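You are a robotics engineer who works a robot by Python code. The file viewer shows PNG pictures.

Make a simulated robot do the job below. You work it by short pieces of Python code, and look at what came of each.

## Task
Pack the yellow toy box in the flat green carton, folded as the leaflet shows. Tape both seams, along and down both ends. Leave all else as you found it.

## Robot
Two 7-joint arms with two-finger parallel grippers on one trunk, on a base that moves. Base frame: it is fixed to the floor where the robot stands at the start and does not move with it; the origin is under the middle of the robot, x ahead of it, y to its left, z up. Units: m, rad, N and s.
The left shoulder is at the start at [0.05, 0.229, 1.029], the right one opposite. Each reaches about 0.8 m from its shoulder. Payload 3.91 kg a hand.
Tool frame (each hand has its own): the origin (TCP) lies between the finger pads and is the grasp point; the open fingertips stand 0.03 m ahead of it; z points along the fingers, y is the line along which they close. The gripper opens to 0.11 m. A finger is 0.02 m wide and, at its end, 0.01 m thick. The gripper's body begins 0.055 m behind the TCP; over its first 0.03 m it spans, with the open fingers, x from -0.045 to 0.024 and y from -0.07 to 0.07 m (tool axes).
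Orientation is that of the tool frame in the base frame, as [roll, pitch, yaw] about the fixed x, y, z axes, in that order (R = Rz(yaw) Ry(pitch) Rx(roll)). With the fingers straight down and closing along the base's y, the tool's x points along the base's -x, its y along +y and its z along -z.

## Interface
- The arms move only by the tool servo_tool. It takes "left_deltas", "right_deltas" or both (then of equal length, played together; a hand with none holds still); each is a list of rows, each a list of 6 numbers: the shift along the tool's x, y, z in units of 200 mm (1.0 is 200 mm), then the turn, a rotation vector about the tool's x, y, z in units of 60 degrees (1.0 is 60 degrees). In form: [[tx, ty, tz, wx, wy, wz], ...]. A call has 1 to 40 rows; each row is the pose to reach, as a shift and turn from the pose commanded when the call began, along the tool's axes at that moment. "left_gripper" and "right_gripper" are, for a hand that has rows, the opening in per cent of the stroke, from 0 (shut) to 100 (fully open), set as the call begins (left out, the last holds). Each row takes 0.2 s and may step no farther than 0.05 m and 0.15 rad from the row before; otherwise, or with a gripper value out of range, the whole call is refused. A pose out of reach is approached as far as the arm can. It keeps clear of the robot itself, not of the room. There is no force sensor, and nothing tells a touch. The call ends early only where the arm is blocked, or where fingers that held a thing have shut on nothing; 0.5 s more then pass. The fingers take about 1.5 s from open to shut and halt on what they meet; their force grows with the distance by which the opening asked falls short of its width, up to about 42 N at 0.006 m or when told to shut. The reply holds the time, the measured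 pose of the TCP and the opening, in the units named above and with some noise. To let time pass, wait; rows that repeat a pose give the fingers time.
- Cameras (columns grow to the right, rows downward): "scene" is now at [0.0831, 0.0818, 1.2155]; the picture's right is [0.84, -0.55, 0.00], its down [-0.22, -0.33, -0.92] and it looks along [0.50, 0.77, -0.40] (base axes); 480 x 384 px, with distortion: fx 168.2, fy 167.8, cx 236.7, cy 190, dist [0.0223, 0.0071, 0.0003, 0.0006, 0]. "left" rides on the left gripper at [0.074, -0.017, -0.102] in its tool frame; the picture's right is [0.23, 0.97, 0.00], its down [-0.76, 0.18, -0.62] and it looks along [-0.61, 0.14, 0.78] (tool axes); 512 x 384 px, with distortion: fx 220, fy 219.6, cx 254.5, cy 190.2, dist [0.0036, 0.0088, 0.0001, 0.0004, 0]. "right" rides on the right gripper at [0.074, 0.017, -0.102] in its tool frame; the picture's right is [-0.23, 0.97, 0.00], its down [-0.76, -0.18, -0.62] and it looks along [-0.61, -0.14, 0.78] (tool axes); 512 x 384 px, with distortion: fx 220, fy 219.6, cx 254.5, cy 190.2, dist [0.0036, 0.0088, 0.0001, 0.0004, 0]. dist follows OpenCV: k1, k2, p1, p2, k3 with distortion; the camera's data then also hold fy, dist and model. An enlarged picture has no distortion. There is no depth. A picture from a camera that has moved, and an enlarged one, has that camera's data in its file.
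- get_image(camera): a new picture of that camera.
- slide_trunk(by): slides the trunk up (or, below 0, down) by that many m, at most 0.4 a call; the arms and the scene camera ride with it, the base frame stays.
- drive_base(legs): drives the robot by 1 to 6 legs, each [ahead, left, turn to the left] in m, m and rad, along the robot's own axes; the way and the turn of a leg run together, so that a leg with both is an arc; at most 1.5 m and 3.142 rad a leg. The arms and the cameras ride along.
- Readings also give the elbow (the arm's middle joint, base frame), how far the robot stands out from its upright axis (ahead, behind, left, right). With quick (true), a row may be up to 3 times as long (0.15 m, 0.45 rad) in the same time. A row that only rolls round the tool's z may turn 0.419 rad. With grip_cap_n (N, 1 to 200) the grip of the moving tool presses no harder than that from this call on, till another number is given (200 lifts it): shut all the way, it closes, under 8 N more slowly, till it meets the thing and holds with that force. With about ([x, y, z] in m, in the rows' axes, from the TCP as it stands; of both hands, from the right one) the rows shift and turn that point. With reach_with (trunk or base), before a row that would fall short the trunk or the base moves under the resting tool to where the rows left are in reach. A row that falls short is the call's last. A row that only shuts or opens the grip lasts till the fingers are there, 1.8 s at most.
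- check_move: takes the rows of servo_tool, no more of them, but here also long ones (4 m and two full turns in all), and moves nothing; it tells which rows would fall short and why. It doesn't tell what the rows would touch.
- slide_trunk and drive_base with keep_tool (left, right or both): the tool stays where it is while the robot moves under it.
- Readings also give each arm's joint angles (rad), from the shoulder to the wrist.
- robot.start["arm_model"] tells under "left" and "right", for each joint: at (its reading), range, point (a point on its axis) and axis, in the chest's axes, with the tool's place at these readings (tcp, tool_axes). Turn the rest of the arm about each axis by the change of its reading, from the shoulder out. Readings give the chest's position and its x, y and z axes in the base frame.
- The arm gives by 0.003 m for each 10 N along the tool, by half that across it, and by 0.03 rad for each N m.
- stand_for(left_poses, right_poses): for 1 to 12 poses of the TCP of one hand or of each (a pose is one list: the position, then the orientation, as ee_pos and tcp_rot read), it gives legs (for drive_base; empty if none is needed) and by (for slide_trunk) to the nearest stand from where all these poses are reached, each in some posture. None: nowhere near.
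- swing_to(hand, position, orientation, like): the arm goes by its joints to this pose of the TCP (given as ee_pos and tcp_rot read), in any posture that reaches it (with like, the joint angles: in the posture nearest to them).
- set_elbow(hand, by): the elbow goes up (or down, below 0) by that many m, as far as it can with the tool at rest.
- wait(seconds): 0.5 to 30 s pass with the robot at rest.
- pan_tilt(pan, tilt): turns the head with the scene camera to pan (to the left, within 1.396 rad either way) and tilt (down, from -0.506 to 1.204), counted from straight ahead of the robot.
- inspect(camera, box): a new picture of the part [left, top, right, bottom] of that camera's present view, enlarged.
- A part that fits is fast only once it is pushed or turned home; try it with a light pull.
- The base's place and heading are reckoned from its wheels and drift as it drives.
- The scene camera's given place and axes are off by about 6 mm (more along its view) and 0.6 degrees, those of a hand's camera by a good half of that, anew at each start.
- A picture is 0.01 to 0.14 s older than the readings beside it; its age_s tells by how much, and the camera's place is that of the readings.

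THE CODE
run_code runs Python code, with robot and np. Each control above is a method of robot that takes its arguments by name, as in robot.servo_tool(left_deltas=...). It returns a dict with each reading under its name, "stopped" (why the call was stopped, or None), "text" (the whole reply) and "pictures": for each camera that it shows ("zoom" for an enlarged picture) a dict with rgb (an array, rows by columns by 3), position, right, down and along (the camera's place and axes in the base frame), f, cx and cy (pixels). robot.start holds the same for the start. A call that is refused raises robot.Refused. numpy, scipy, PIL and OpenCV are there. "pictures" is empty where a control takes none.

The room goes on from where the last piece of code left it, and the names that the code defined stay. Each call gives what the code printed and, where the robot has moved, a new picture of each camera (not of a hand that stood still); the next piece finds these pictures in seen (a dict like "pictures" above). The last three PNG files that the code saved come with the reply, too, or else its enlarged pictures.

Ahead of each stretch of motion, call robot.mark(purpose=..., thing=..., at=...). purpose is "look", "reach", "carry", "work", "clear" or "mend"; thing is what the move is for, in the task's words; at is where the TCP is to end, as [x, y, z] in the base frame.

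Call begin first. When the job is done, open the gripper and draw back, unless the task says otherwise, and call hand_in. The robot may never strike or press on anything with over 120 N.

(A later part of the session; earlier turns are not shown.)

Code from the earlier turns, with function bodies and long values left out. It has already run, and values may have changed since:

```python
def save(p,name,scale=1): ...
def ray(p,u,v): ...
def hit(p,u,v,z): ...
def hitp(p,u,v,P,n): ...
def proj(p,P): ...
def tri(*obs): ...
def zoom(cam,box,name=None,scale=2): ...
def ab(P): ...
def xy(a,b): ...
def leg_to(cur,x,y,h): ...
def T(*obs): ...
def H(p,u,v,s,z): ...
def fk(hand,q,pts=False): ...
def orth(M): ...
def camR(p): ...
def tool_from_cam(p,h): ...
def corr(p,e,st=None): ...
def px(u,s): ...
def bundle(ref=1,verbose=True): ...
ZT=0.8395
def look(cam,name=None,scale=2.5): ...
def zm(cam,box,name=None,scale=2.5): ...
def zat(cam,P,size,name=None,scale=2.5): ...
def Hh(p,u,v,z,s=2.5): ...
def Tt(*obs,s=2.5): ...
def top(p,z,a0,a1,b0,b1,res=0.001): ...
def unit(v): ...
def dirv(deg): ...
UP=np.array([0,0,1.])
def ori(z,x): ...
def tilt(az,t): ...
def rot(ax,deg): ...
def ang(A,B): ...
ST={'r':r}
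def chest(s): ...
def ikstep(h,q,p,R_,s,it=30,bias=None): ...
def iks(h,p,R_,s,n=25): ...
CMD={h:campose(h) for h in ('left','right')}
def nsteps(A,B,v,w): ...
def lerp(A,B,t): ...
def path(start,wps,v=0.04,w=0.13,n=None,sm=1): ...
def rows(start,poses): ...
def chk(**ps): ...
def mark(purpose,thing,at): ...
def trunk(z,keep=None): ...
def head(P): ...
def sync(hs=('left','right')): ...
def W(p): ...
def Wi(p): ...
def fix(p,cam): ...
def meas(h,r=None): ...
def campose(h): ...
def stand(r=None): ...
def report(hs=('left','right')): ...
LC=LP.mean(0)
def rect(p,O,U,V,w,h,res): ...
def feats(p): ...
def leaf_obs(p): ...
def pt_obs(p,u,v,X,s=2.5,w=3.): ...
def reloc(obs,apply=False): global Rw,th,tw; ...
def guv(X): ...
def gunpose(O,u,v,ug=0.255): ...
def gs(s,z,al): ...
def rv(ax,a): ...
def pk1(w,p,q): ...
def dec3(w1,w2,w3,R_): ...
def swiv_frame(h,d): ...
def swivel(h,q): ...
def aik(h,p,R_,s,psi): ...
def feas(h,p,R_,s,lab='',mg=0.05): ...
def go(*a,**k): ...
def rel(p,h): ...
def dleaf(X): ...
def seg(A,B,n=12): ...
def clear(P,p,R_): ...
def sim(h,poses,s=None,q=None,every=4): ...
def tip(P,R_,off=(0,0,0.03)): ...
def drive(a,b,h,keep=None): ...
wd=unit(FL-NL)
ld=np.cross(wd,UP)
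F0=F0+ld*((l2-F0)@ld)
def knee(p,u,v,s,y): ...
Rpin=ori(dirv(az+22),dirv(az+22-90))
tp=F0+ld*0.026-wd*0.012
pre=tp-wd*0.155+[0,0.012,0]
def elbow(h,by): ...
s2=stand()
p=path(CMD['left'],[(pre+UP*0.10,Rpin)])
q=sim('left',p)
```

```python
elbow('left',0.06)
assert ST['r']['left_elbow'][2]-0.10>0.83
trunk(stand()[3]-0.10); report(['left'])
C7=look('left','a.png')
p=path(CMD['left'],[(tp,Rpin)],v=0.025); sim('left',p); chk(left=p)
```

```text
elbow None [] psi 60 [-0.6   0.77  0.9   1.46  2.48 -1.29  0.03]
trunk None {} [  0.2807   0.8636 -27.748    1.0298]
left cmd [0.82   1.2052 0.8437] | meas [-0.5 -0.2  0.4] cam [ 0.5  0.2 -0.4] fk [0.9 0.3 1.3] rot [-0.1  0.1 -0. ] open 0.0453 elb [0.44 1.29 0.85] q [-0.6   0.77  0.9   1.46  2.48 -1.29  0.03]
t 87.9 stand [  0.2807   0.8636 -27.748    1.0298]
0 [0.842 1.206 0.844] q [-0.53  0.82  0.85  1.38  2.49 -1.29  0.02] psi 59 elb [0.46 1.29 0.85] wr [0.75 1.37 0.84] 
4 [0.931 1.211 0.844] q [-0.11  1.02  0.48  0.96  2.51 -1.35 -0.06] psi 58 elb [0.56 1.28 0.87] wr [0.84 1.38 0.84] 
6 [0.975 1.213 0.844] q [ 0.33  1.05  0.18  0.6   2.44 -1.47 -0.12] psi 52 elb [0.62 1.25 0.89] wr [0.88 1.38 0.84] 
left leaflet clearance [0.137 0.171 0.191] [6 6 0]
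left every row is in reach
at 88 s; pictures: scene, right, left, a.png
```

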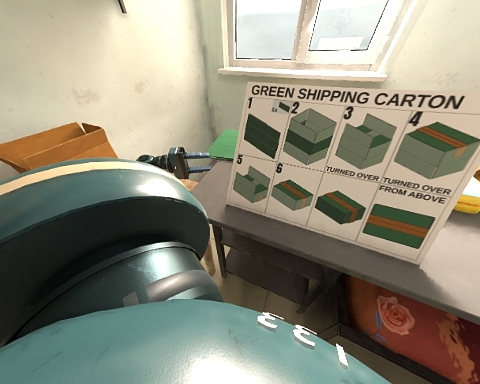

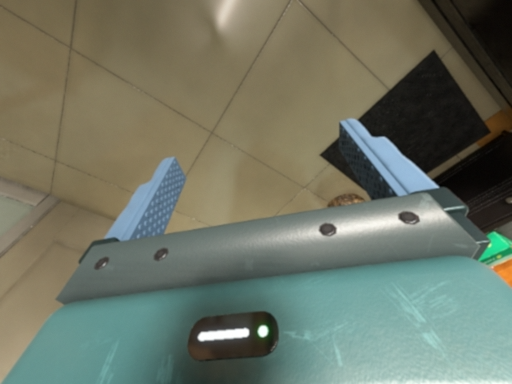

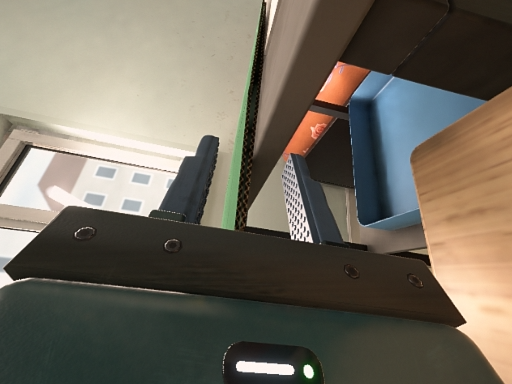

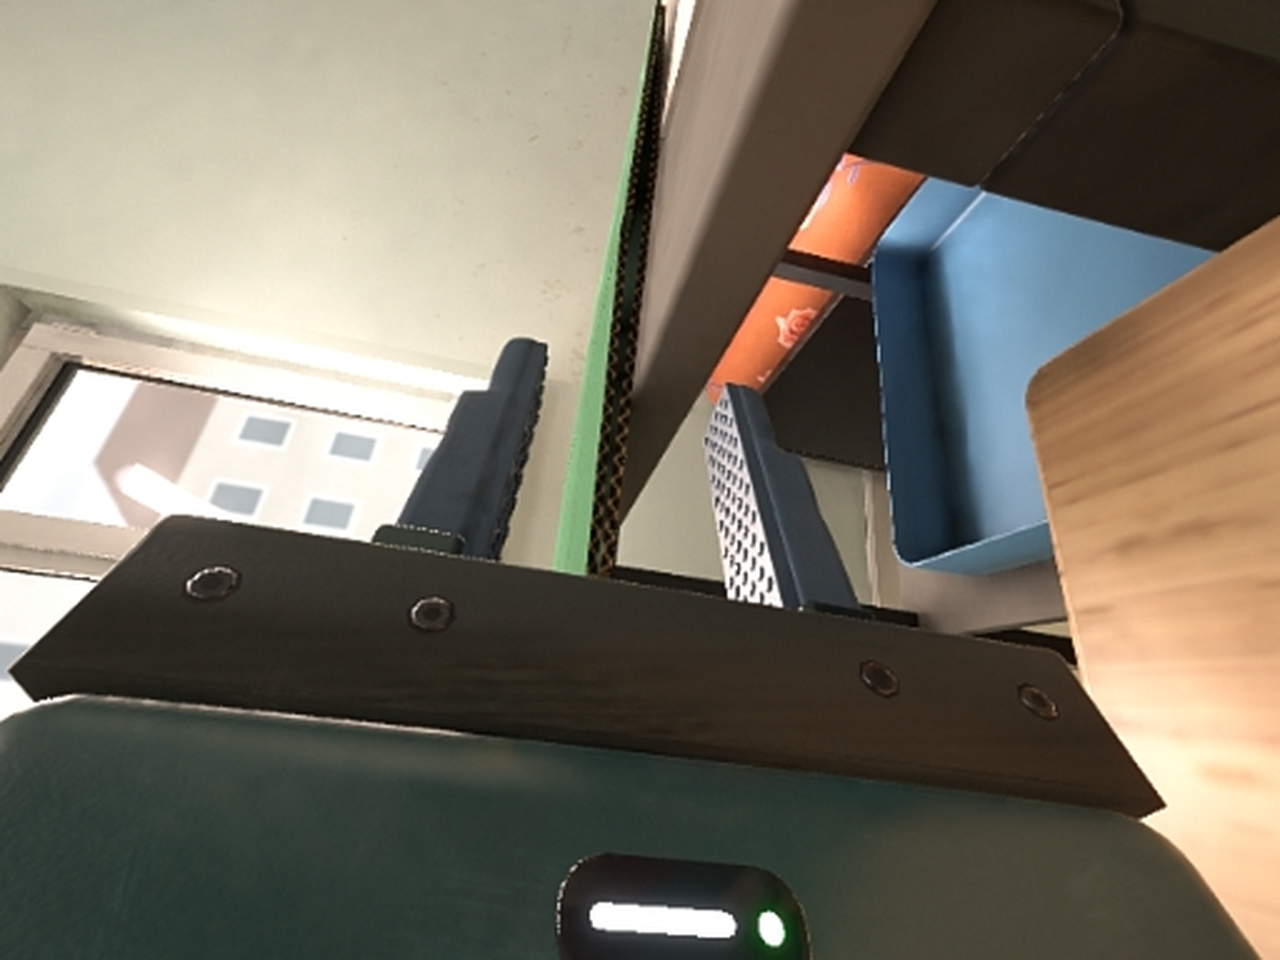

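```python
tp[2]=0.846
go(left=path(CMD['left'],[(tp,Rpin)],v=0.025),quiet=True)
go(left=[CMD['left']],lg=0,cap=25)
mark('carry','flat green carton',[0.60,0.50,0.97])
go(left=path(CMD['left'],[(tp+[0.01,0,.07],Rpin)],v=0.02))
C8=look('left','a.png')
```

```text
left cmd [0.9752 1.2127 0.846 ] | meas [ 0.3  0.3 -0.3] cam [-0.1  0.9 -1. ] fk [0.9 0.9 0.6] rot [-0.   0.  -0.2] open 0.0078 elb [0.62 1.25 0.89] q [ 0.37  1.02  0.26  0.58  2.33 -1.51 -0.1 ]
t 91.5 stand [  0.2807   0.8636 -27.748    1.0301]
left cmd [0.9852 1.2127 0.916 ] | meas [-1.7  1.2  1.2] cam [-1.5  0.1 -0.2] fk [0.1 1.4 0.6] rot [-0.1 -0.  -0.3] open 0.0078 elb [0.62 1.26 0.91] q [ 0.37  1.12  0.25  0.72  2.38 -1.44  0.06]
t 92.8 stand [  0.2807   0.8636 -27.748    1.0278]
at 93 s; pictures: scene, left, a.png
```

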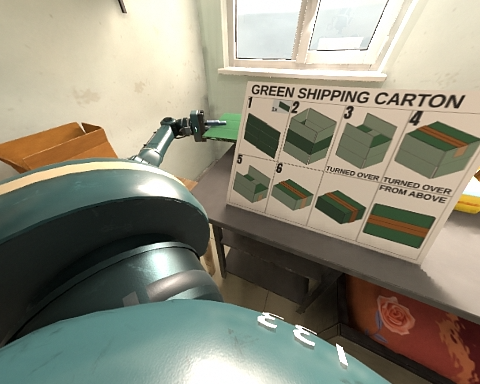

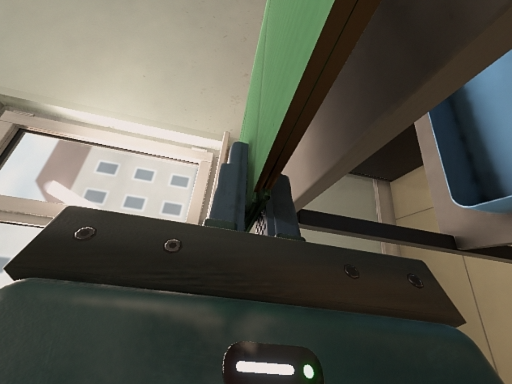

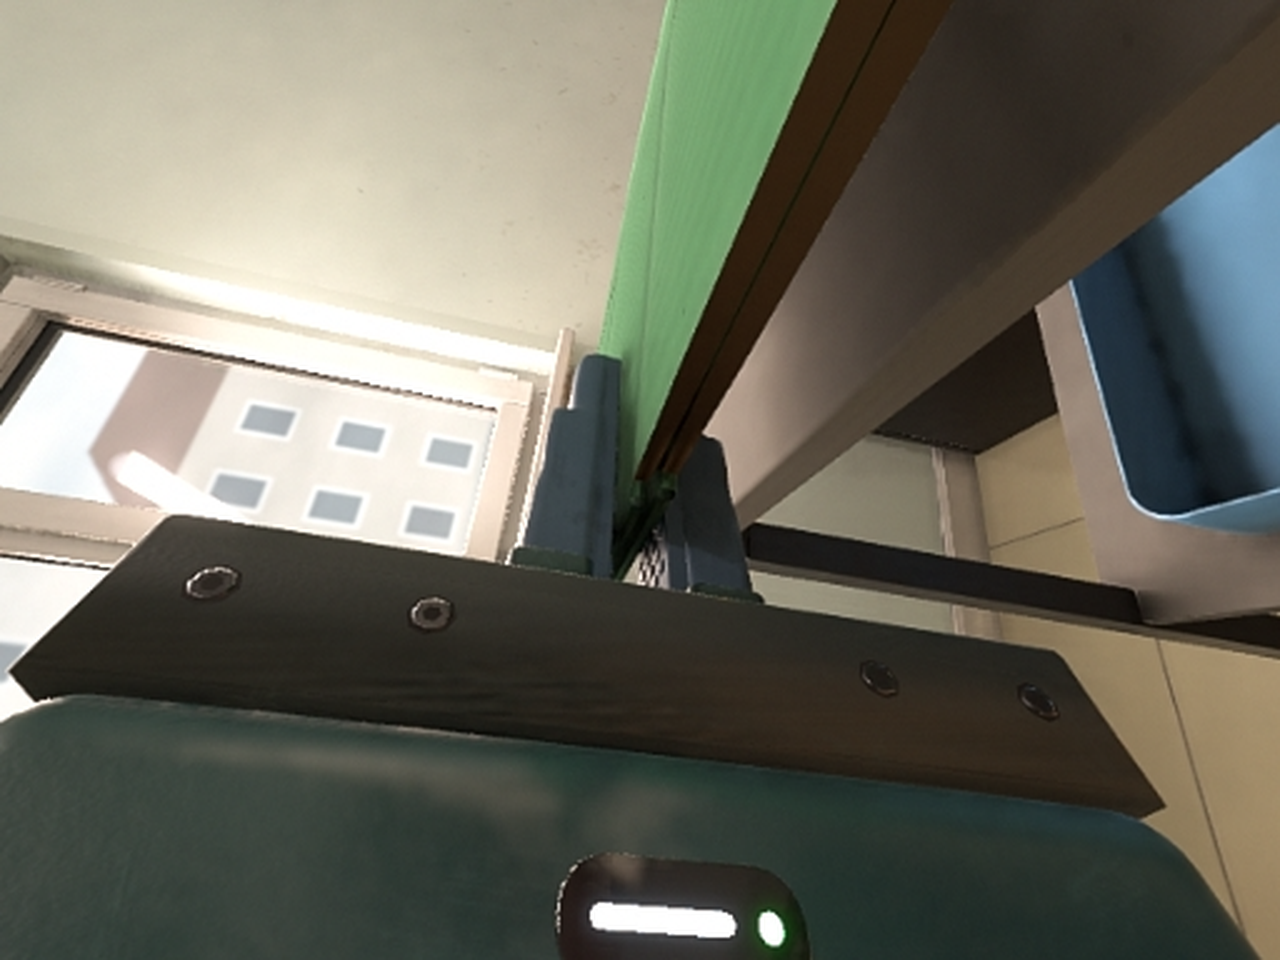

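```python
trunk(1.23)
Rc0=np.stack([ld,np.cross(-wd,ld),-wd],1)   # carton axes: length, across, standing-up
GRIP=(Rc0.T@(tp-np.r_[F0[:2],tp[2]]),Rc0.T@Rpin); print(GRIP)
def hold(F,Rc_): return (np.array(F)+Rc_@GRIP[0],Rc_@GRIP[1])
def cpts(pose):
    Rc_=pose[1]@GRIP[1].T; F=pose[0]-Rc_@GRIP[0]; return np.array([F+Rc_@[x,0,z] for x in np.linspace(0,.383,14) for z in np.linspace(-.12,.12,9)])
s=stand(); c,C=chest(s)
carry=hold(c+C@[0.42,0.22,0.03],C@rot(UP,-80)@rot([1,0,0],-50))
p=path(CMD['left'],[(CMD['left'][0]+[-.005,-.02,.085],Rpin),carry],v=0.035); q=sim('left',p); print('carton to leaflet',min(dleaf(cpts(x)).min() for x in p))
sW=np.array([0.28,0.35,22,1.23]); c2,C2_=chest(sW)
rl=(C.T@(carry[0]-c),C.T@carry[1]); st=(c2+C2_@rl[0],C2_@rl[1]); print(cpts(st).min(0),cpts(st).max(0))
LD=dirv(-65); A0=np.array([0.629,0.533,ZT+0.122]); Rst=rot(UP,-65)
p2=path(st,[hold(A0+[-.01,0,.12],Rst),hold(A0,Rst)]); sim('left',p2,sW,q); print('carton to leaflet',min(dleaf(cpts(x)).min() for x in p2))
Rcr=tilt(115,70); C0=A0+LD*0.383
feas('right',C0-LD*0.04,Rcr,sW); feas('right',C0+LD*0.05,Rcr,sW)
```

```text
trunk None {} [  0.2807   0.8636 -27.748    1.2306]
(array([0.026, 0.   , 0.012]), array([[ 0.3746,  0.    ,  0.9272],
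       [ 0.    , -1.    ,  0.    ],
       [ 0.9272,  0.    , -0.3746]]))
0 [0.982 1.206 1.149] q [ 0.29  1.15  0.3   0.84  2.41 -1.38  0.14] psi 49 elb [0.61 1.27 1.12] wr [0.89 1.37 1.15] 
4 [0.951 1.149 1.21 ] q [-0.07  1.29  0.53  1.26  2.39 -1.2   0.68] psi 60 elb [0.58 1.3  1.15] wr [0.87 1.32 1.24] 
8 [0.905 1.075 1.223] q [-0.25  1.43  0.62  1.49  2.35 -1.22  1.32] psi 69 elb [0.58 1.31 1.2 ] wr [0.86 1.24 1.3 ] 
12 [0.859 1.001 1.237] q [-0.33  1.67  0.55  1.58  2.58 -1.24  1.76] psi 85 elb [0.6  1.3  1.26] wr [0.86 1.17 1.33] 
16 [0.813 0.928 1.251] q [-0.58  1.87  0.7   1.61  2.86 -1.27  2.11] psi 97 elb [0.63 1.27 1.31] wr [0.87 1.09 1.34] 
20 [0.767 0.854 1.265] q [-1.15  1.93  1.37  1.68  2.86 -1.25  2.68] psi 89 elb [0.67 1.24 1.28] wr [0.85 1.01 1.33] SHORT 0.019
21 [0.756 0.835 1.268] q [-1.15  1.96  1.39  1.73  2.86 -1.2   2.82] psi 89 elb [0.67 1.23 1.28] wr [0.84 0.99 1.34] SHORT 0.039
left leaflet clearance [0.23  0.164 0.104] [ 0 19 12]
carton to leaflet 0.0005665189095632991
[0.509  0.3378 1.1829] [0.8679 0.76   1.3371]
0 [0.612 0.667 1.243] q [-1.15  1.96  1.32  1.82  2.86 -1.09  2.66] psi 92 elb [0.25 0.89 1.28] wr [0.55 0.83 1.31] SHORT 0.031
1 [0.615 0.641 1.217] q [-1.15  1.99  1.25  1.9   2.86 -0.96  2.5 ] psi 95 elb [0.26 0.89 1.28] wr [0.55 0.81 1.29] SHORT 0.024
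2 [0.618 0.614 1.192] q [-1.15  2.02  1.18  1.97  2.86 -0.83  2.34] psi 99 elb [0.27 0.89 1.29] wr [0.55 0.78 1.27] SHORT 0.019
left leaflet clearance [0.496 0.26  0.174] [2 2 2]
carton to leaflet 0.0893310475543125
 [0.77 0.22 0.96] psi 30 130  best 110 0.74 [ 1.2   1.22 -1.76  1.4  -0.27  1.27 -2.05]
 [0.81 0.14 0.96] psi 50 130  best 120 0.45 [ 1.33  1.18 -1.98  1.06 -0.16  1.56 -2.2 ]
at 96 s; pictures: scene, right, left
```

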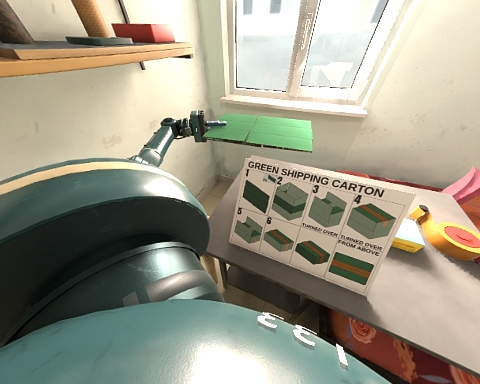

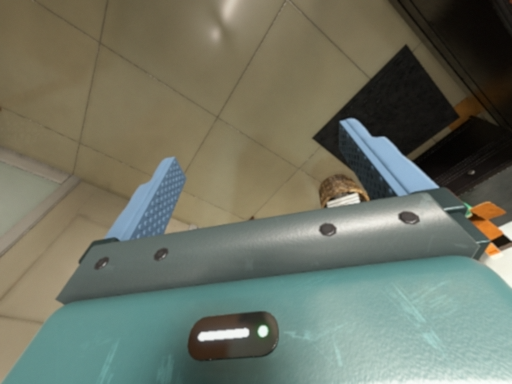

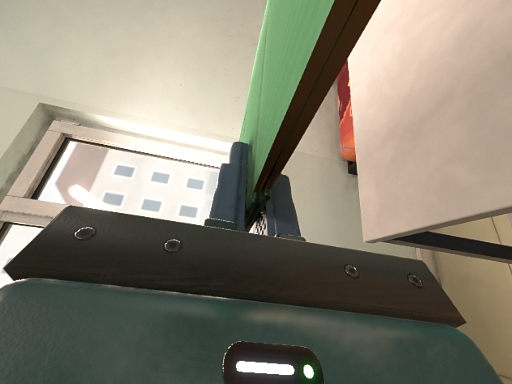

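```python
carry=hold(c+C@[0.40,0.30,-0.03],C@rot(UP,-62)@rot([1,0,0],90))
p=path(CMD['left'],[(CMD['left'][0]+[-.005,-.02,.08],Rpin),carry],v=0.035); q=sim('left',p); print('carton to leaflet',min(dleaf(cpts(x)).min() for x in p))
rl=(C.T@(carry[0]-c),C.T@carry[1]); st=(c2+C2_@rl[0],C2_@rl[1]); print(cpts(st).min(0),cpts(st).max(0))
p2=path(st,[hold(A0+[-.03,0.02,.20],Rst@rot([1,0,0],70)),hold(A0+[-.01,0,.07],Rst@rot([1,0,0],5)),hold(A0,Rst)]); sim('left',p2,sW,q); print('carton to leaflet',min(dleaf(cpts(x)).min() for x in p2))
```

```text
0 [0.982 1.206 1.149] q [ 0.28  1.15  0.3   0.85  2.41 -1.38  0.14] psi 49 elb [0.61 1.27 1.12] wr [0.89 1.37 1.15] 
4 [0.927 1.128 1.197] q [-0.16  1.09  0.67  1.45  2.36 -1.09  0.43] psi 52 elb [0.56 1.29 1.1 ] wr [0.84 1.3  1.2 ] 
8 [0.845 1.022 1.199] q [-0.38  0.97  0.75  1.98  2.21 -0.81  0.66] psi 54 elb [0.51 1.3  1.07] wr [0.77 1.19 1.2 ] 
12 [0.762 0.917 1.201] q [-0.56  1.09  0.67  2.37  1.92 -0.38  1.  ] psi 68 elb [0.51 1.32 1.11] wr [0.69 1.09 1.2 ] 
left leaflet clearance [0.23  0.115 0.029] [ 0 11  9]
carton to leaflet 0.08473969105743012
[0.4614 0.4399 1.2   ] [0.909  0.8699 1.2   ]
0 [0.559 0.715 1.194] q [-0.58  1.21  0.6   2.43  1.88 -0.29  1.12] psi 74 elb [0.09 0.84 1.14] wr [0.38 0.79 1.2 ] 
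4 [0.591 0.566 1.172] q [-0.8   2.06  0.55  2.49  2.02  0.37  1.4 ] psi 114 elb [0.25 0.88 1.33] wr [0.44 0.69 1.19] 
8 [0.609 0.52  1.127] q [-1.05  2.25  0.75  2.38  2.06  0.3   1.75] psi 117 elb [0.33 0.87 1.32] wr [0.49 0.66 1.17] 
12 [0.622 0.513 1.073] q [-1.15  2.39  0.73  2.21  1.39  0.26  2.85] psi 121 elb [0.37 0.85 1.31] wr [0.52 0.66 1.14] 
13 [0.625 0.511 1.059] q [-1.05  2.57  0.54  2.16  1.43  0.46  3.  ] psi 134 elb [0.4  0.82 1.35] wr [0.53 0.66 1.13] SHORT 0.002
14 [0.629 0.51  1.04 ] q [-1.14  2.57  0.58  2.14  1.47  0.43  3.  ] psi 132 elb [0.41 0.82 1.33] wr [0.53 0.66 1.11] SHORT 0.015
15 [0.634 0.509 1.011] q [-1.15  2.57  0.54  2.15  1.5   0.44  3.  ] psi 134 elb [0.41 0.82 1.32] wr [0.53 0.66 1.1 ] SHORT 0.032
left leaflet clearance [0.395 0.195 0.087] [15 14 15]
carton to leaflet 0.06641169269375508
at 96 s; pictures: none, as the robot has not moved
```

```python
sW=np.array([0.26,0.30,25,1.23]); c2,C2_=chest(sW)
feas('left',*hold(A0,Rst),sW); feas('right',C0-LD*0.04,Rcr,sW); feas('right',C0+LD*0.05,Rcr,sW)
carry=hold(c+C@[0.54,0.24,-0.035],C@rot(UP,-62)@rot([1,0,0],90))
p=path(CMD['left'],[(CMD['left'][0]+[.01,-.05,.06],Rpin),carry],v=0.035); q=sim('left',p); print('carton to leaflet',min(dleaf(cpts(x)).min() for x in p))
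rl=(C.T@(carry[0]-c),C.T@carry[1]); st=(c2+C2_@rl[0],C2_@rl[1]); print(cpts(st).min(0),cpts(st).max(0))
p2=path(st,[hold(A0+[0,0.0,.20],Rst@rot(UP,15)@rot([1,0,0],60)),hold(A0+[-.01,0,.07],Rst@rot([1,0,0],5)),hold(A0,Rst)]); sim('left',p2,sW,q); print('carton to leaflet',min(dleaf(cpts(x)).min() for x in p2))
```

```text
[0.64 0.51 0.97] psi 0 130 gaps best 40 0.78 [ 0.44  0.48 -0.57  1.73  1.64 -1.15  2.08]
 [0.77 0.22 0.96] psi 20 130  best 100 0.78 [ 0.96  1.18 -1.4   1.39 -0.4   1.23 -1.92]
 [0.81 0.14 0.96] psi 40 130  best 120 0.53 [ 1.35  1.16 -2.    1.08 -0.12  1.48 -2.17]
0 [0.988 1.193 1.142] q [ 0.31  1.13  0.27  0.86  2.39 -1.35  0.14] psi 49 elb [0.61 1.27 1.11] wr [0.9  1.36 1.14] 
4 [0.963 1.081 1.181] q [ 0.09  1.1   0.36  1.39  2.35 -0.99  0.38] psi 53 elb [0.59 1.28 1.1 ] wr [0.88 1.25 1.18] 
8 [0.917 0.955 1.187] q [ 0.09  1.11  0.16  1.78  2.23 -0.62  0.59] psi 61 elb [0.59 1.28 1.1 ] wr [0.84 1.13 1.19] 
12 [0.87  0.83  1.194] q [ 0.63  1.21 -0.58  1.98  1.8  -0.21  1.11] psi 73 elb [0.64 1.26 1.14] wr [0.8  1.01 1.19] 
13 [0.858 0.799 1.196] q [ 0.82  1.18 -0.8   2.    1.35 -0.16  1.57] psi 75 elb [0.66 1.24 1.15] wr [0.79 0.97 1.2 ] 
left leaflet clearance [0.194 0.038 0.012] [13 11 13]
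carton to leaflet 0.07975896215079488
[0.5758 0.4194 1.195 ] [1.0261 0.8416 1.195 ]
0 [0.657 0.682 1.19 ] q [ 0.75  1.11 -0.71  2.09  1.13 -0.29  1.85] psi 71 elb [0.2  0.82 1.13] wr [0.48 0.74 1.2 ] 
4 [0.64  0.531 1.169] q [ 0.7   0.77 -0.69  2.3   0.88 -0.72  2.32] psi 56 elb [0.27 0.78 1.06] wr [0.48 0.62 1.2 ] 
8 [0.634 0.508 1.111] q [ 0.7   0.76 -0.76  2.18  1.3  -0.77  2.32] psi 57 elb [0.27 0.78 1.06] wr [0.5  0.63 1.17] 
12 [0.631 0.509 1.042] q [ 0.66  0.71 -0.79  1.92  1.75 -0.91  2.18] psi 57 elb [0.27 0.77 1.04] wr [0.55 0.66 1.11] 
14 [0.64  0.509 0.974] q [ 0.59  0.63 -0.83  1.73  1.82 -0.95  2.04] psi 55 elb [0.28 0.75 1.02] wr [0.57 0.67 1.04] 
left leaflet clearance [0.363 0.137 0.061] [14 14 14]
carton to leaflet 0.03682728552950738
at 96 s; pictures: none, as the robot has not moved
```

```python
carry=hold(c+C@[0.55,0.26,-0.005],C@rot(UP,-66)@rot([1,0,0],90))
p=path(CMD['left'],[(CMD['left'][0]+[.01,-.05,.085],Rpin),carry],v=0.035); q=sim('left',p); assert not ST['short']
mark('carry','flat green carton',hold(A0,Rst)[0])
go(left=p)
drive(0.26,0.30,25); head([0.72,0.42,0.9]); report()
A1=zat('scene',LC+[0,0,-.02],0.7,'b.png'); reloc(leaf_obs(A1))
D1=look('scene','a.png')
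```

```text
0 [0.988 1.197 1.145] q [ 0.32  1.14  0.28  0.85  2.39 -1.36  0.14] psi 49 elb [0.61 1.27 1.12] wr [0.9  1.36 1.15] 
4 [0.972 1.099 1.206] q [ 0.19  1.15  0.32  1.3   2.37 -1.06  0.4 ] psi 52 elb [0.6  1.28 1.11] wr [0.89 1.27 1.21] 
8 [0.929 0.972 1.215] q [ 0.2   1.14  0.15  1.68  2.27 -0.73  0.59] psi 58 elb [0.6  1.27 1.11] wr [0.86 1.15 1.21] 
12 [0.886 0.844 1.223] q [ 0.6   1.13 -0.38  1.88  1.99 -0.44  0.92] psi 65 elb [0.64 1.24 1.13] wr [0.82 1.02 1.22] 
13 [0.875 0.812 1.226] q [ 0.73  1.1  -0.53  1.9   1.85 -0.39  1.06] psi 65 elb [0.66 1.23 1.13] wr [0.82 0.99 1.23] 
left leaflet clearance [0.178 0.056 0.047] [13 13 13]
left cmd [0.8748 0.8125 1.2256] | meas [-0.2 -0.6  1.7] cam [ 0.9 -2.6  1.7] fk [ 1.4 -1.2  2.4] rot [-0.4 -0.1  0.1] open 0.0078 elb [0.66 1.22 1.12] q [ 0.7   1.06 -0.48  1.9   1.81 -0.43  1.08]
t 99.2 stand [  0.2807   0.8636 -27.748    1.2306]
drive None ['cut short: leg 1'] [ 0.2656  0.2988 25.9382  1.2304]
left cmd [0.6588 0.7499 1.228 ] | meas [ 0.3  0.3 -0.2] cam [-0.2 -0.2  0.2] fk [ 1.4 -1.7 -0.5] rot [-0.  0. -0.] open 0.0078 elb [0.2  0.82 1.12] q [ 0.7   1.06 -0.48  1.89  1.81 -0.43  1.09]
right cmd [ 0.6711 -0.1111  1.1041] | meas [-0.6 -0.4 -0.7] cam [-0.   0.5  0.7] fk [ 1.8 -1.5 -0.8] rot [-0.   0.  -0.1] open 0.1101 elb [ 0.39 -0.19  1.23] q [ 1.61  2.15 -1.37  2.04 -1.48  1.78 -1.41]
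t 106.3 stand [ 0.2655  0.299  25.9382  1.2304]
reloc n 212 shift mm [ 0.2 -4. ] deg -0.22 median mrad 0.62
at 106 s; pictures: scene, right, left, b.png, a.png
```

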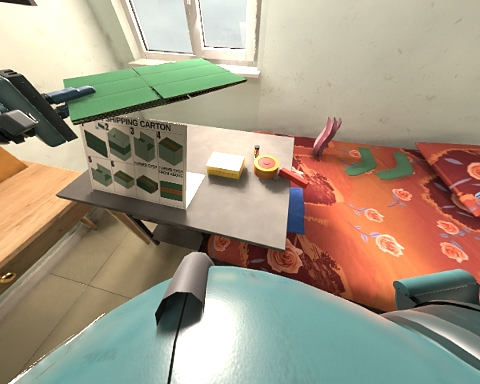

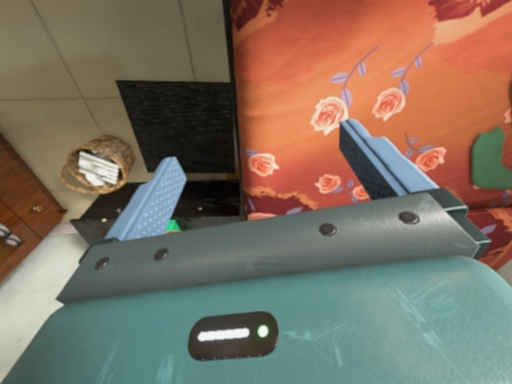

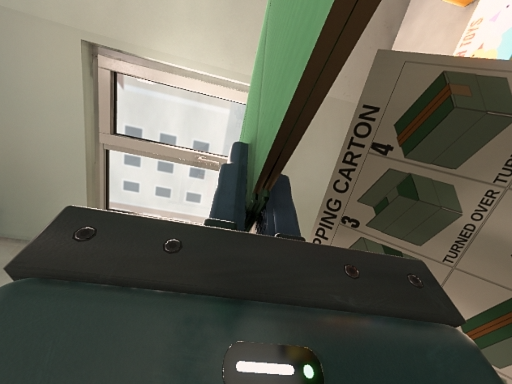

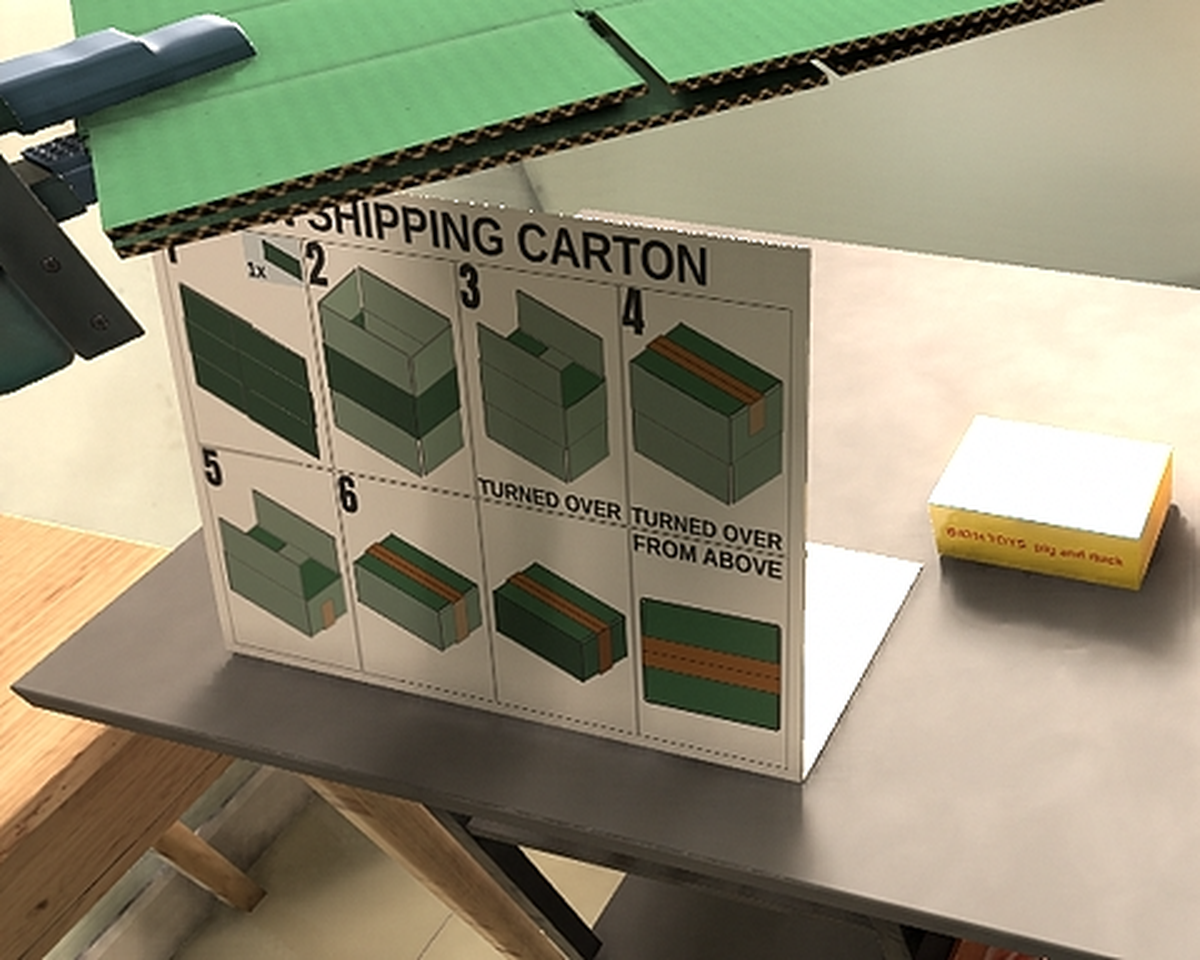

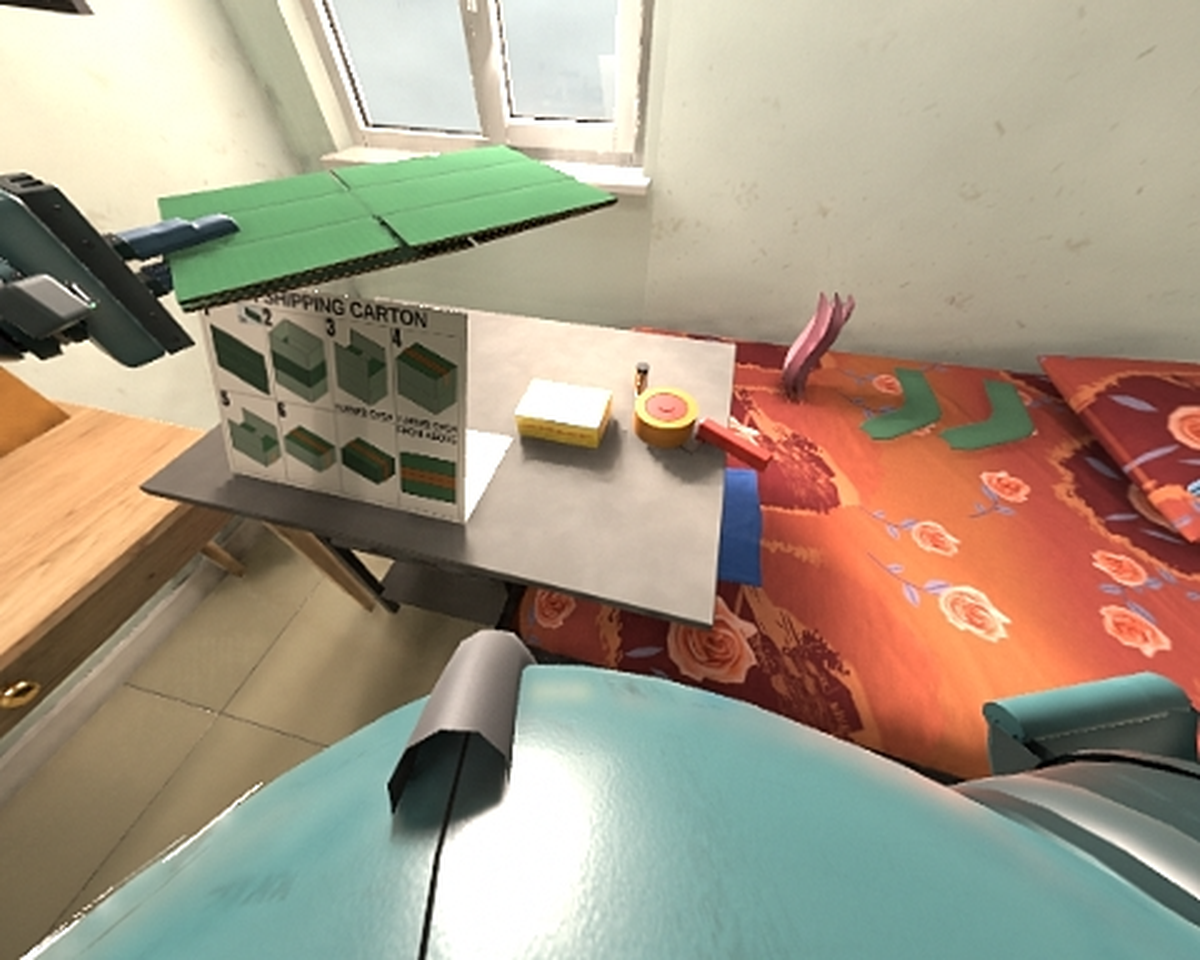

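```python
reloc(leaf_obs(A1),apply=True); D1=fix(D1['raw'],'scene')
Rc_=CMD['left'][1]@GRIP[1].T; F=CMD['left'][0]-Rc_@GRIP[0]
for u,v in [(616,196),(502,145),(158,198),(180,303)]: print(Rc_.T@(Hh(D1,u,v,F[2]+.003)-F))
A0=np.array([0.629,0.533,ZT+0.1205])
pl=path(CMD['left'],[hold(A0+[0,0.0,.20],Rst@rot(UP,15)@rot([1,0,0],60)),hold(A0+[-.01,0,.07],Rst@rot([1,0,0],5)),hold(A0+UP*.012,Rst)],v=0.03,w=0.11); sim('left',pl); assert not ST['short']
print('carton to leaflet',min(dleaf(cpts(x)).min() for x in pl))
Rcr=tilt(115,72); C0=A0+LD*0.383
pr=path(CMD['right'],[(C0+LD*0.06,Rcr)],n=len(pl)); sim('right',pr); assert not ST['short']; print(len(pl),ang(CMD['right'][1],Rcr))
mark('carry','flat green carton',pl[-1][0])
go(left=pl,right=pr,rg=0.04)
D2=zat('scene',(A0+C0)/2,0.7,'a.png'); D3=look('right','b.png')
```

```text
reloc n 212 shift mm [ 0.2 -4. ] deg -0.22 median mrad 0.62
[0.3835 0.0013 0.1138]
[ 0.3803  0.0023 -0.1347]
[ 0.0033  0.0035 -0.1338]
[0.0038 0.0025 0.1166]
0 [0.657 0.719 1.221] q [ 0.74  1.1  -0.56  1.97  1.71 -0.39  1.27] psi 66 elb [0.2  0.82 1.13] wr [0.48 0.78 1.23] 
4 [0.647 0.607 1.192] q [ 0.77  1.   -0.69  2.21  1.13 -0.5   2.05] psi 65 elb [0.22 0.81 1.11] wr [0.48 0.69 1.22] 
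8 [0.638 0.511 1.16 ] q [ 0.72  0.75 -0.74  2.31  0.91 -0.73  2.37] psi 56 elb [0.27 0.78 1.06] wr [0.48 0.61 1.2 ] 
12 [0.634 0.508 1.108] q [ 0.72  0.78 -0.79  2.17  1.33 -0.75  2.31] psi 59 elb [0.27 0.78 1.07] wr [0.51 0.63 1.17] 
16 [0.63  0.509 1.055] q [ 0.69  0.74 -0.82  1.97  1.73 -0.87  2.19] psi 58 elb [0.27 0.77 1.05] wr [0.54 0.66 1.13] 
19 [0.64  0.509 0.984] q [ 0.62  0.65 -0.85  1.75  1.85 -0.94  2.06] psi 57 elb [0.28 0.75 1.03] wr [0.57 0.67 1.06] 
left leaflet clearance [0.365 0.142 0.066] [19 19 19]
carton to leaflet 0.04151945889790513
0 [ 0.676 -0.102  1.097] q [ 1.62  2.12 -1.4   2.03 -1.44  1.76 -1.4 ] psi 82 elb [ 0.4  -0.2   1.23] wr [ 0.68 -0.11  1.29] 
4 [ 0.705 -0.053  1.068] q [ 1.64  1.99 -1.55  1.91 -1.26  1.64 -1.42] psi 86 elb [ 0.44 -0.2   1.22] wr [ 0.72 -0.11  1.25] 
8 [ 0.735 -0.004  1.039] q [ 1.65  1.84 -1.73  1.76 -1.04  1.5  -1.53] psi 92 elb [ 0.48 -0.19  1.22] wr [ 0.77 -0.1   1.2 ] 
12 [0.765 0.045 1.01 ] q [ 1.62  1.64 -1.9   1.56 -0.74  1.39 -1.74] psi 102 elb [ 0.54 -0.17  1.22] wr [ 0.82 -0.08  1.14] 
16 [0.794 0.095 0.982] q [ 1.49  1.39 -2.01  1.31 -0.35  1.39 -2.03] psi 114 elb [ 0.61 -0.13  1.22] wr [ 0.86 -0.06  1.07] 
19 [0.816 0.132 0.96 ] q [ 1.32  1.17 -2.    1.05 -0.08  1.52 -2.2 ] psi 121 elb [ 0.65 -0.08  1.19] wr [ 0.89 -0.03  1.02] 
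right leaflet clearance [0.587 0.607 0.45 ] [ 0 19 19]
20 1.2783316658057007
left cmd [0.64   0.5094 0.984 ] | meas [-1.8 -1.5  0.5] cam [-0.6 -2.2 -0.7] fk [ 0.7 -3.4 -1.9] rot [0.1 0.1 0.2] open 0.0078 elb [0.28 0.74 1.02] q [ 0.59  0.62 -0.8   1.76  1.79 -0.97  2.08]
right cmd [0.8162 0.1315 0.96  ] | meas [1.  0.5 0.4] cam [-1.   1.   0.5] fk [ 1.3 -0.9 -1.2] rot [0. 0. 0.] open 0.0392 elb [ 0.64 -0.08  1.18] q [ 1.26  1.17 -1.9   1.04 -0.12  1.53 -2.18]
t 110.9 stand [ 0.2645  0.297  25.7189  1.2294]
at 111 s; pictures: scene, right, left, a.png, b.png
```

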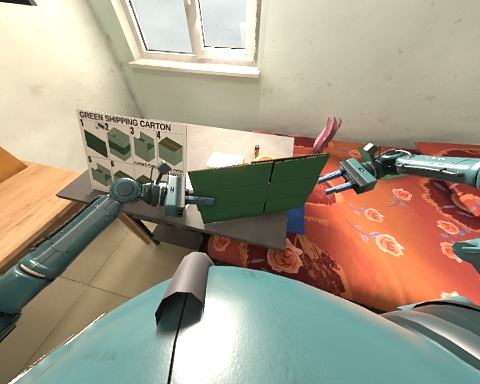

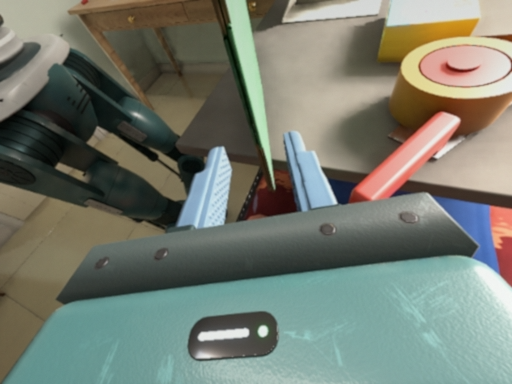

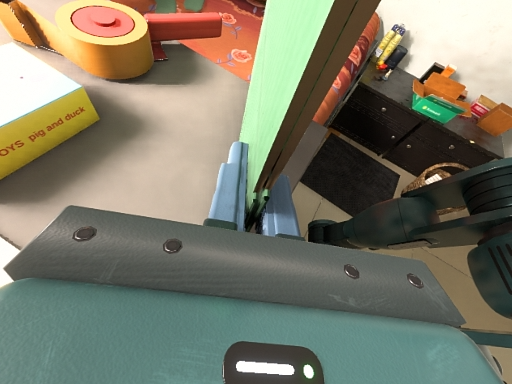

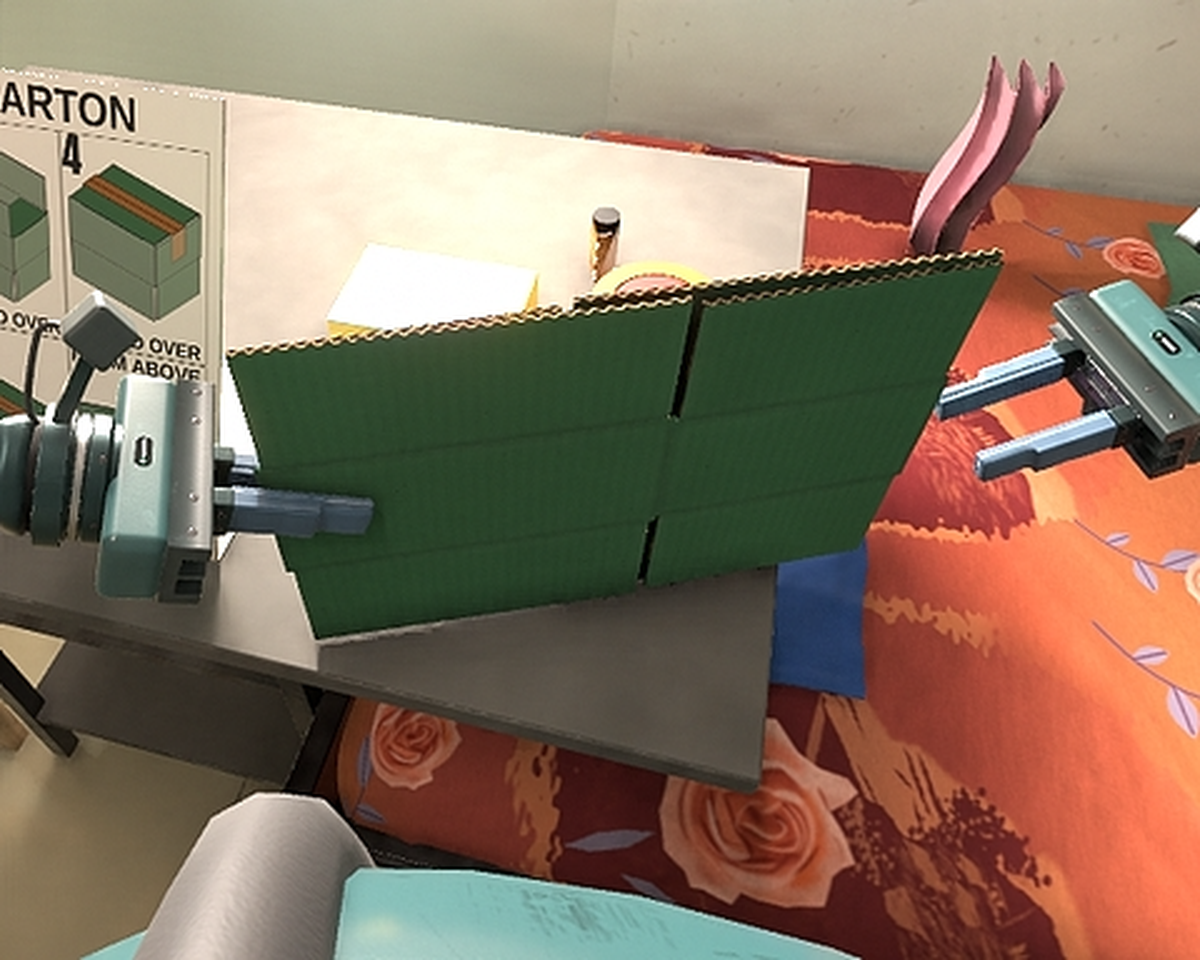

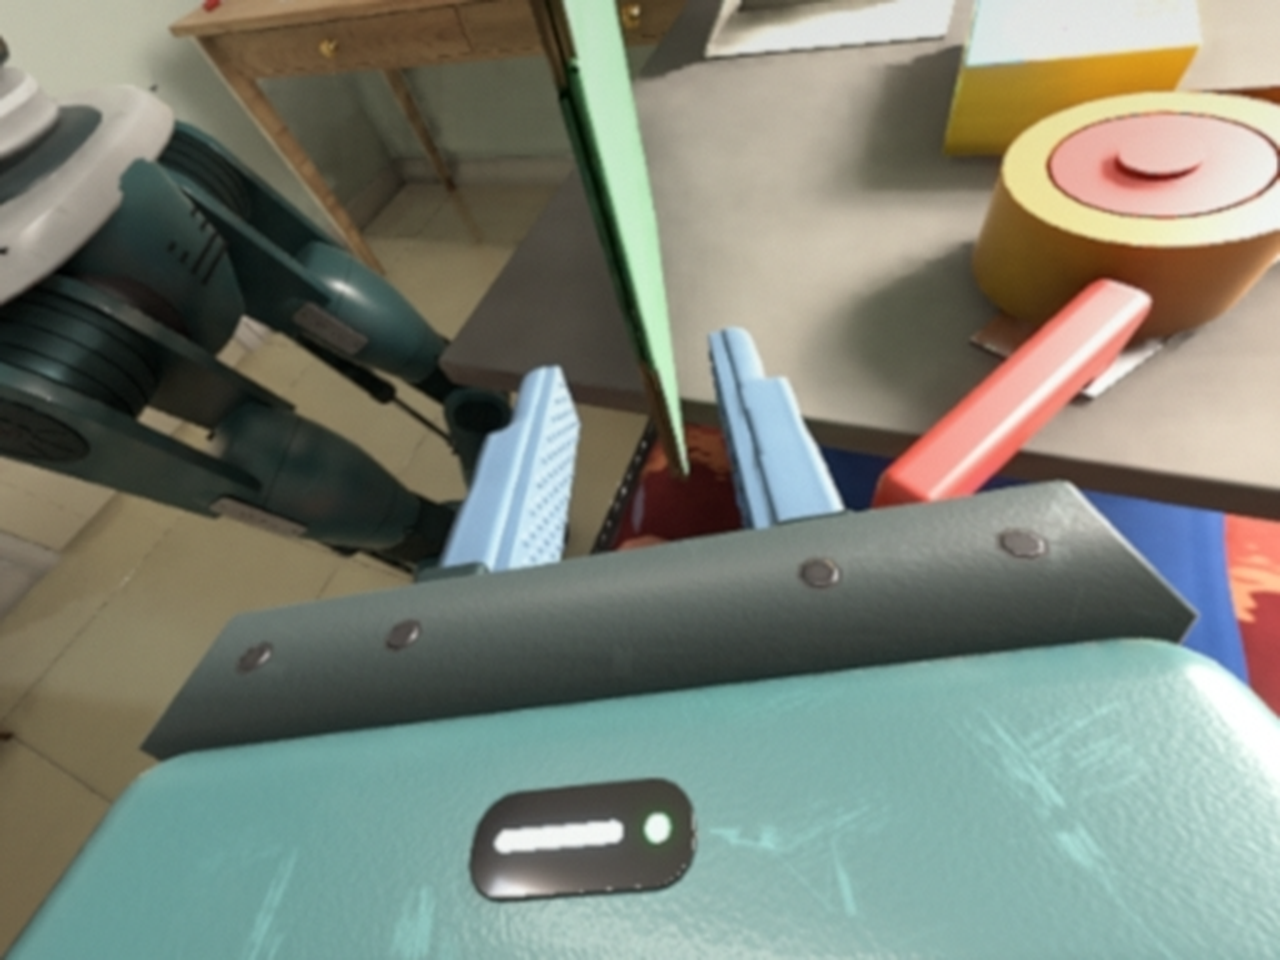

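```python
ND=np.cross(UP,LD)
for n,(u,v,o) in dict(TL=(229,355,-.002),TR=(1003,258,0),BL=(317,639,-.003),BR=(866,540,-.003),wLb=(286,572,-.003),wRb=(902,473,-.003),wRt=(947,372,-.003),s1=(698,303,-.006),s2=(675,417,-.006),s3=(653,517,-.006),s4=(643,583,-.006)).items():
    X=hitp(D2,px(u,2.5),px(v,2.5),A0+ND*o,ND); print(n,round((X-A0)@LD,4),round(X[2]-ZT,4))
for a_,b_ in [((866,540),(684,476)),((947,372),(565,92)),((902,473),(644,368))]:
    X,e_=Tt((D2,*a_),(D3,*b_)); print(Rst.T@(X-A0),X[2]-ZT,e_)
```

```text
TL 0.0074 0.256
TR 0.3831 0.2522
BL 0.006 0.0022
BR 0.3844 0.0143
wLb 0.0008 0.0835
wRb 0.3856 0.0871
wRt 0.3812 0.1767
s1 0.2239 0.2542
s2 0.2239 0.1753
s3 0.2227 0.0857
s4 0.225 0.0107
[ 0.3839 -0.0007 -0.1065] 0.013965526286260466 0.0021
[ 0.3838 -0.0011  0.053 ] 0.17347468257550724 0.0008
[ 0.3849 -0.0028 -0.0326] 0.08792182595567999 0.0007
at 111 s; pictures: none, as the robot has not moved
```

```python
palm=(0.024,0,-0.055); Rcl=CMD['left'][1]; Ac=np.array([A0[0],A0[1],ZT+0.138])
pl=path(CMD['left'],[(CMD['left'][0]-UP*.004,Rcl)],n=6); pr=path(CMD['right'],[tip(Ac+LD*0.389-ND*.001,Rcr,palm)],n=6)
mark('reach','flat green carton',pr[-1][0])
go(left=pl,right=pr,rg=0.026,quiet=True)
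go(left=[CMD['left']],lg=0.026,quiet=True)
pl=path(CMD['left'],[tip(Ac-LD*.008,Rcl,palm),tip(Ac+LD*0.001,Rcl,palm)],n=6); pr=path(CMD['right'],[tip(Ac+LD*0.382-ND*.001,Rcr,palm)],n=6)
mark('work','flat green carton',pl[-1][0])
go(left=pl,right=pr)
D2=zat('scene',(A0+C0)/2,0.7,'a.png')
```

```text
left cmd [0.6472 0.494  0.9346] | meas [ 0.3  0.4 -0.6] cam [-0.5  0.6 -0.1] fk [ 0.6 -1.9 -1.9] rot [-0.1 -0.  -0.2] open 0.0259 elb [0.28 0.73 1.  ] q [ 0.53  0.54 -0.83  1.64  1.78 -0.95  1.95]
right cmd [0.7706 0.2271 0.9377] | meas [-0.5  1.3 -0.6] cam [ 0.5  0.7 -1.8] fk [ 1.2 -1.1 -1.9] rot [-0.1  0.4  0.2] open 0.0279 elb [ 0.65 -0.07  1.18] q [ 1.25  1.13 -1.91  1.35 -0.11  1.19 -2.15]
t 114.8 stand [ 0.2646  0.2971 25.7189  1.2292]
at 115 s; pictures: scene, right, left, a.png
```

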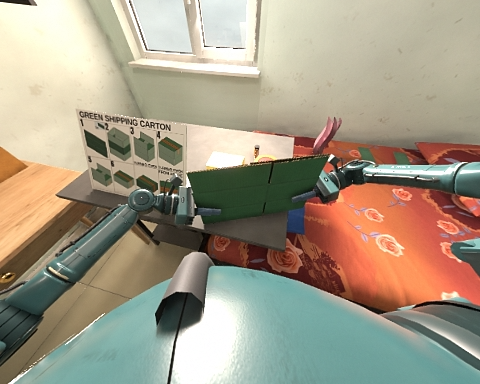

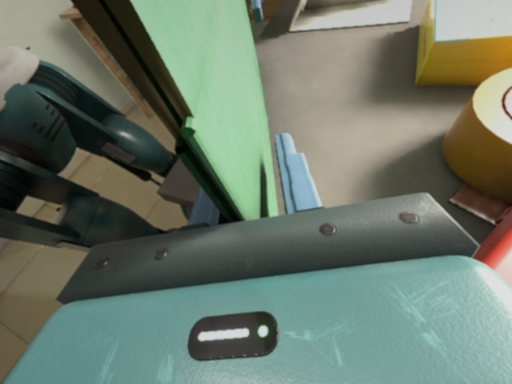

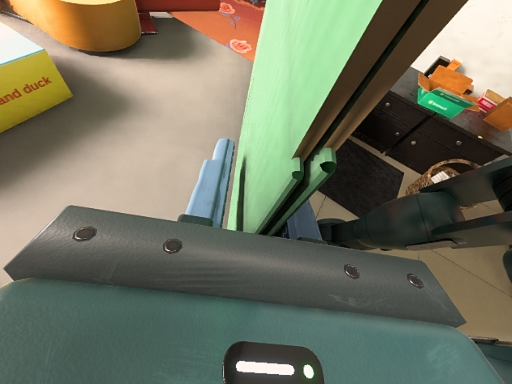

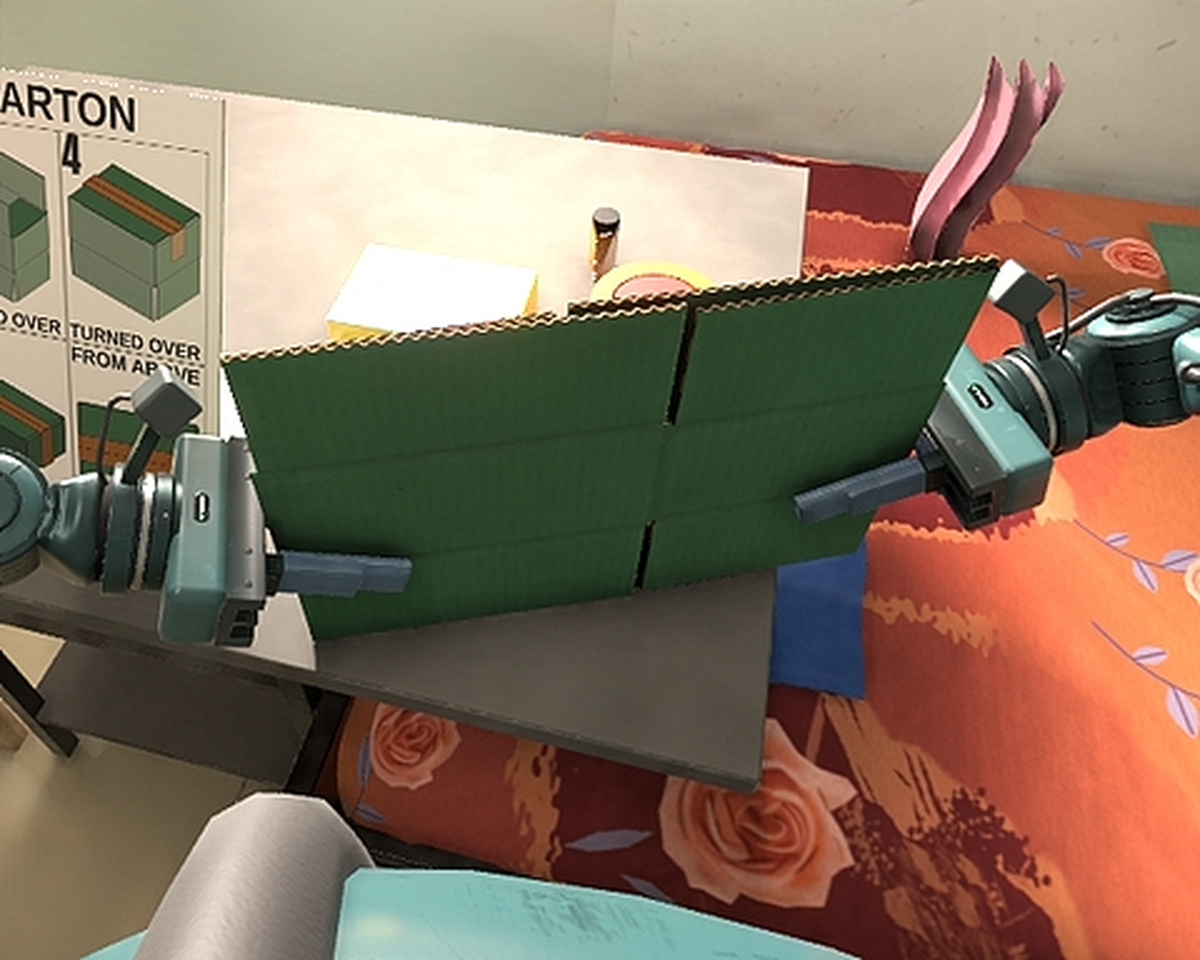

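```python
pl=path(CMD['left'],[tip(Ac+LD*0.004,Rcl,palm)],n=3); pr=path(CMD['right'],[tip(Ac+LD*0.377-ND*.001,Rcr,palm)],n=3)
go(left=pl,right=pr,lg=0.04,rg=0.04)
D2=zat('scene',(A0+C0)/2,0.7,'a.png')
```

```text
left cmd [0.6484 0.4913 0.9346] | meas [-1.7  3.1 -0.1] cam [-0.7  2.7  0.2] fk [ 0.4  0.7 -1.5] rot [-0.3 -0.1 -0.2] open 0.0397 elb [0.28 0.73 1.  ] q [ 0.53  0.54 -0.83  1.63  1.78 -0.95  1.95]
right cmd [0.7684 0.2316 0.9377] | meas [ 0.5 -2.7  0.5] cam [ 0.2 -2.1 -1.9] fk [ 2.4 -4.8 -1.6] rot [0.2 0.4 0. ] open 0.0396 elb [ 0.65 -0.07  1.17] q [ 1.24  1.14 -1.91  1.36 -0.11  1.18 -2.15]
t 115.6 stand [ 0.2646  0.2971 25.7189  1.2292]
at 116 s; pictures: scene, right, left, a.png
```

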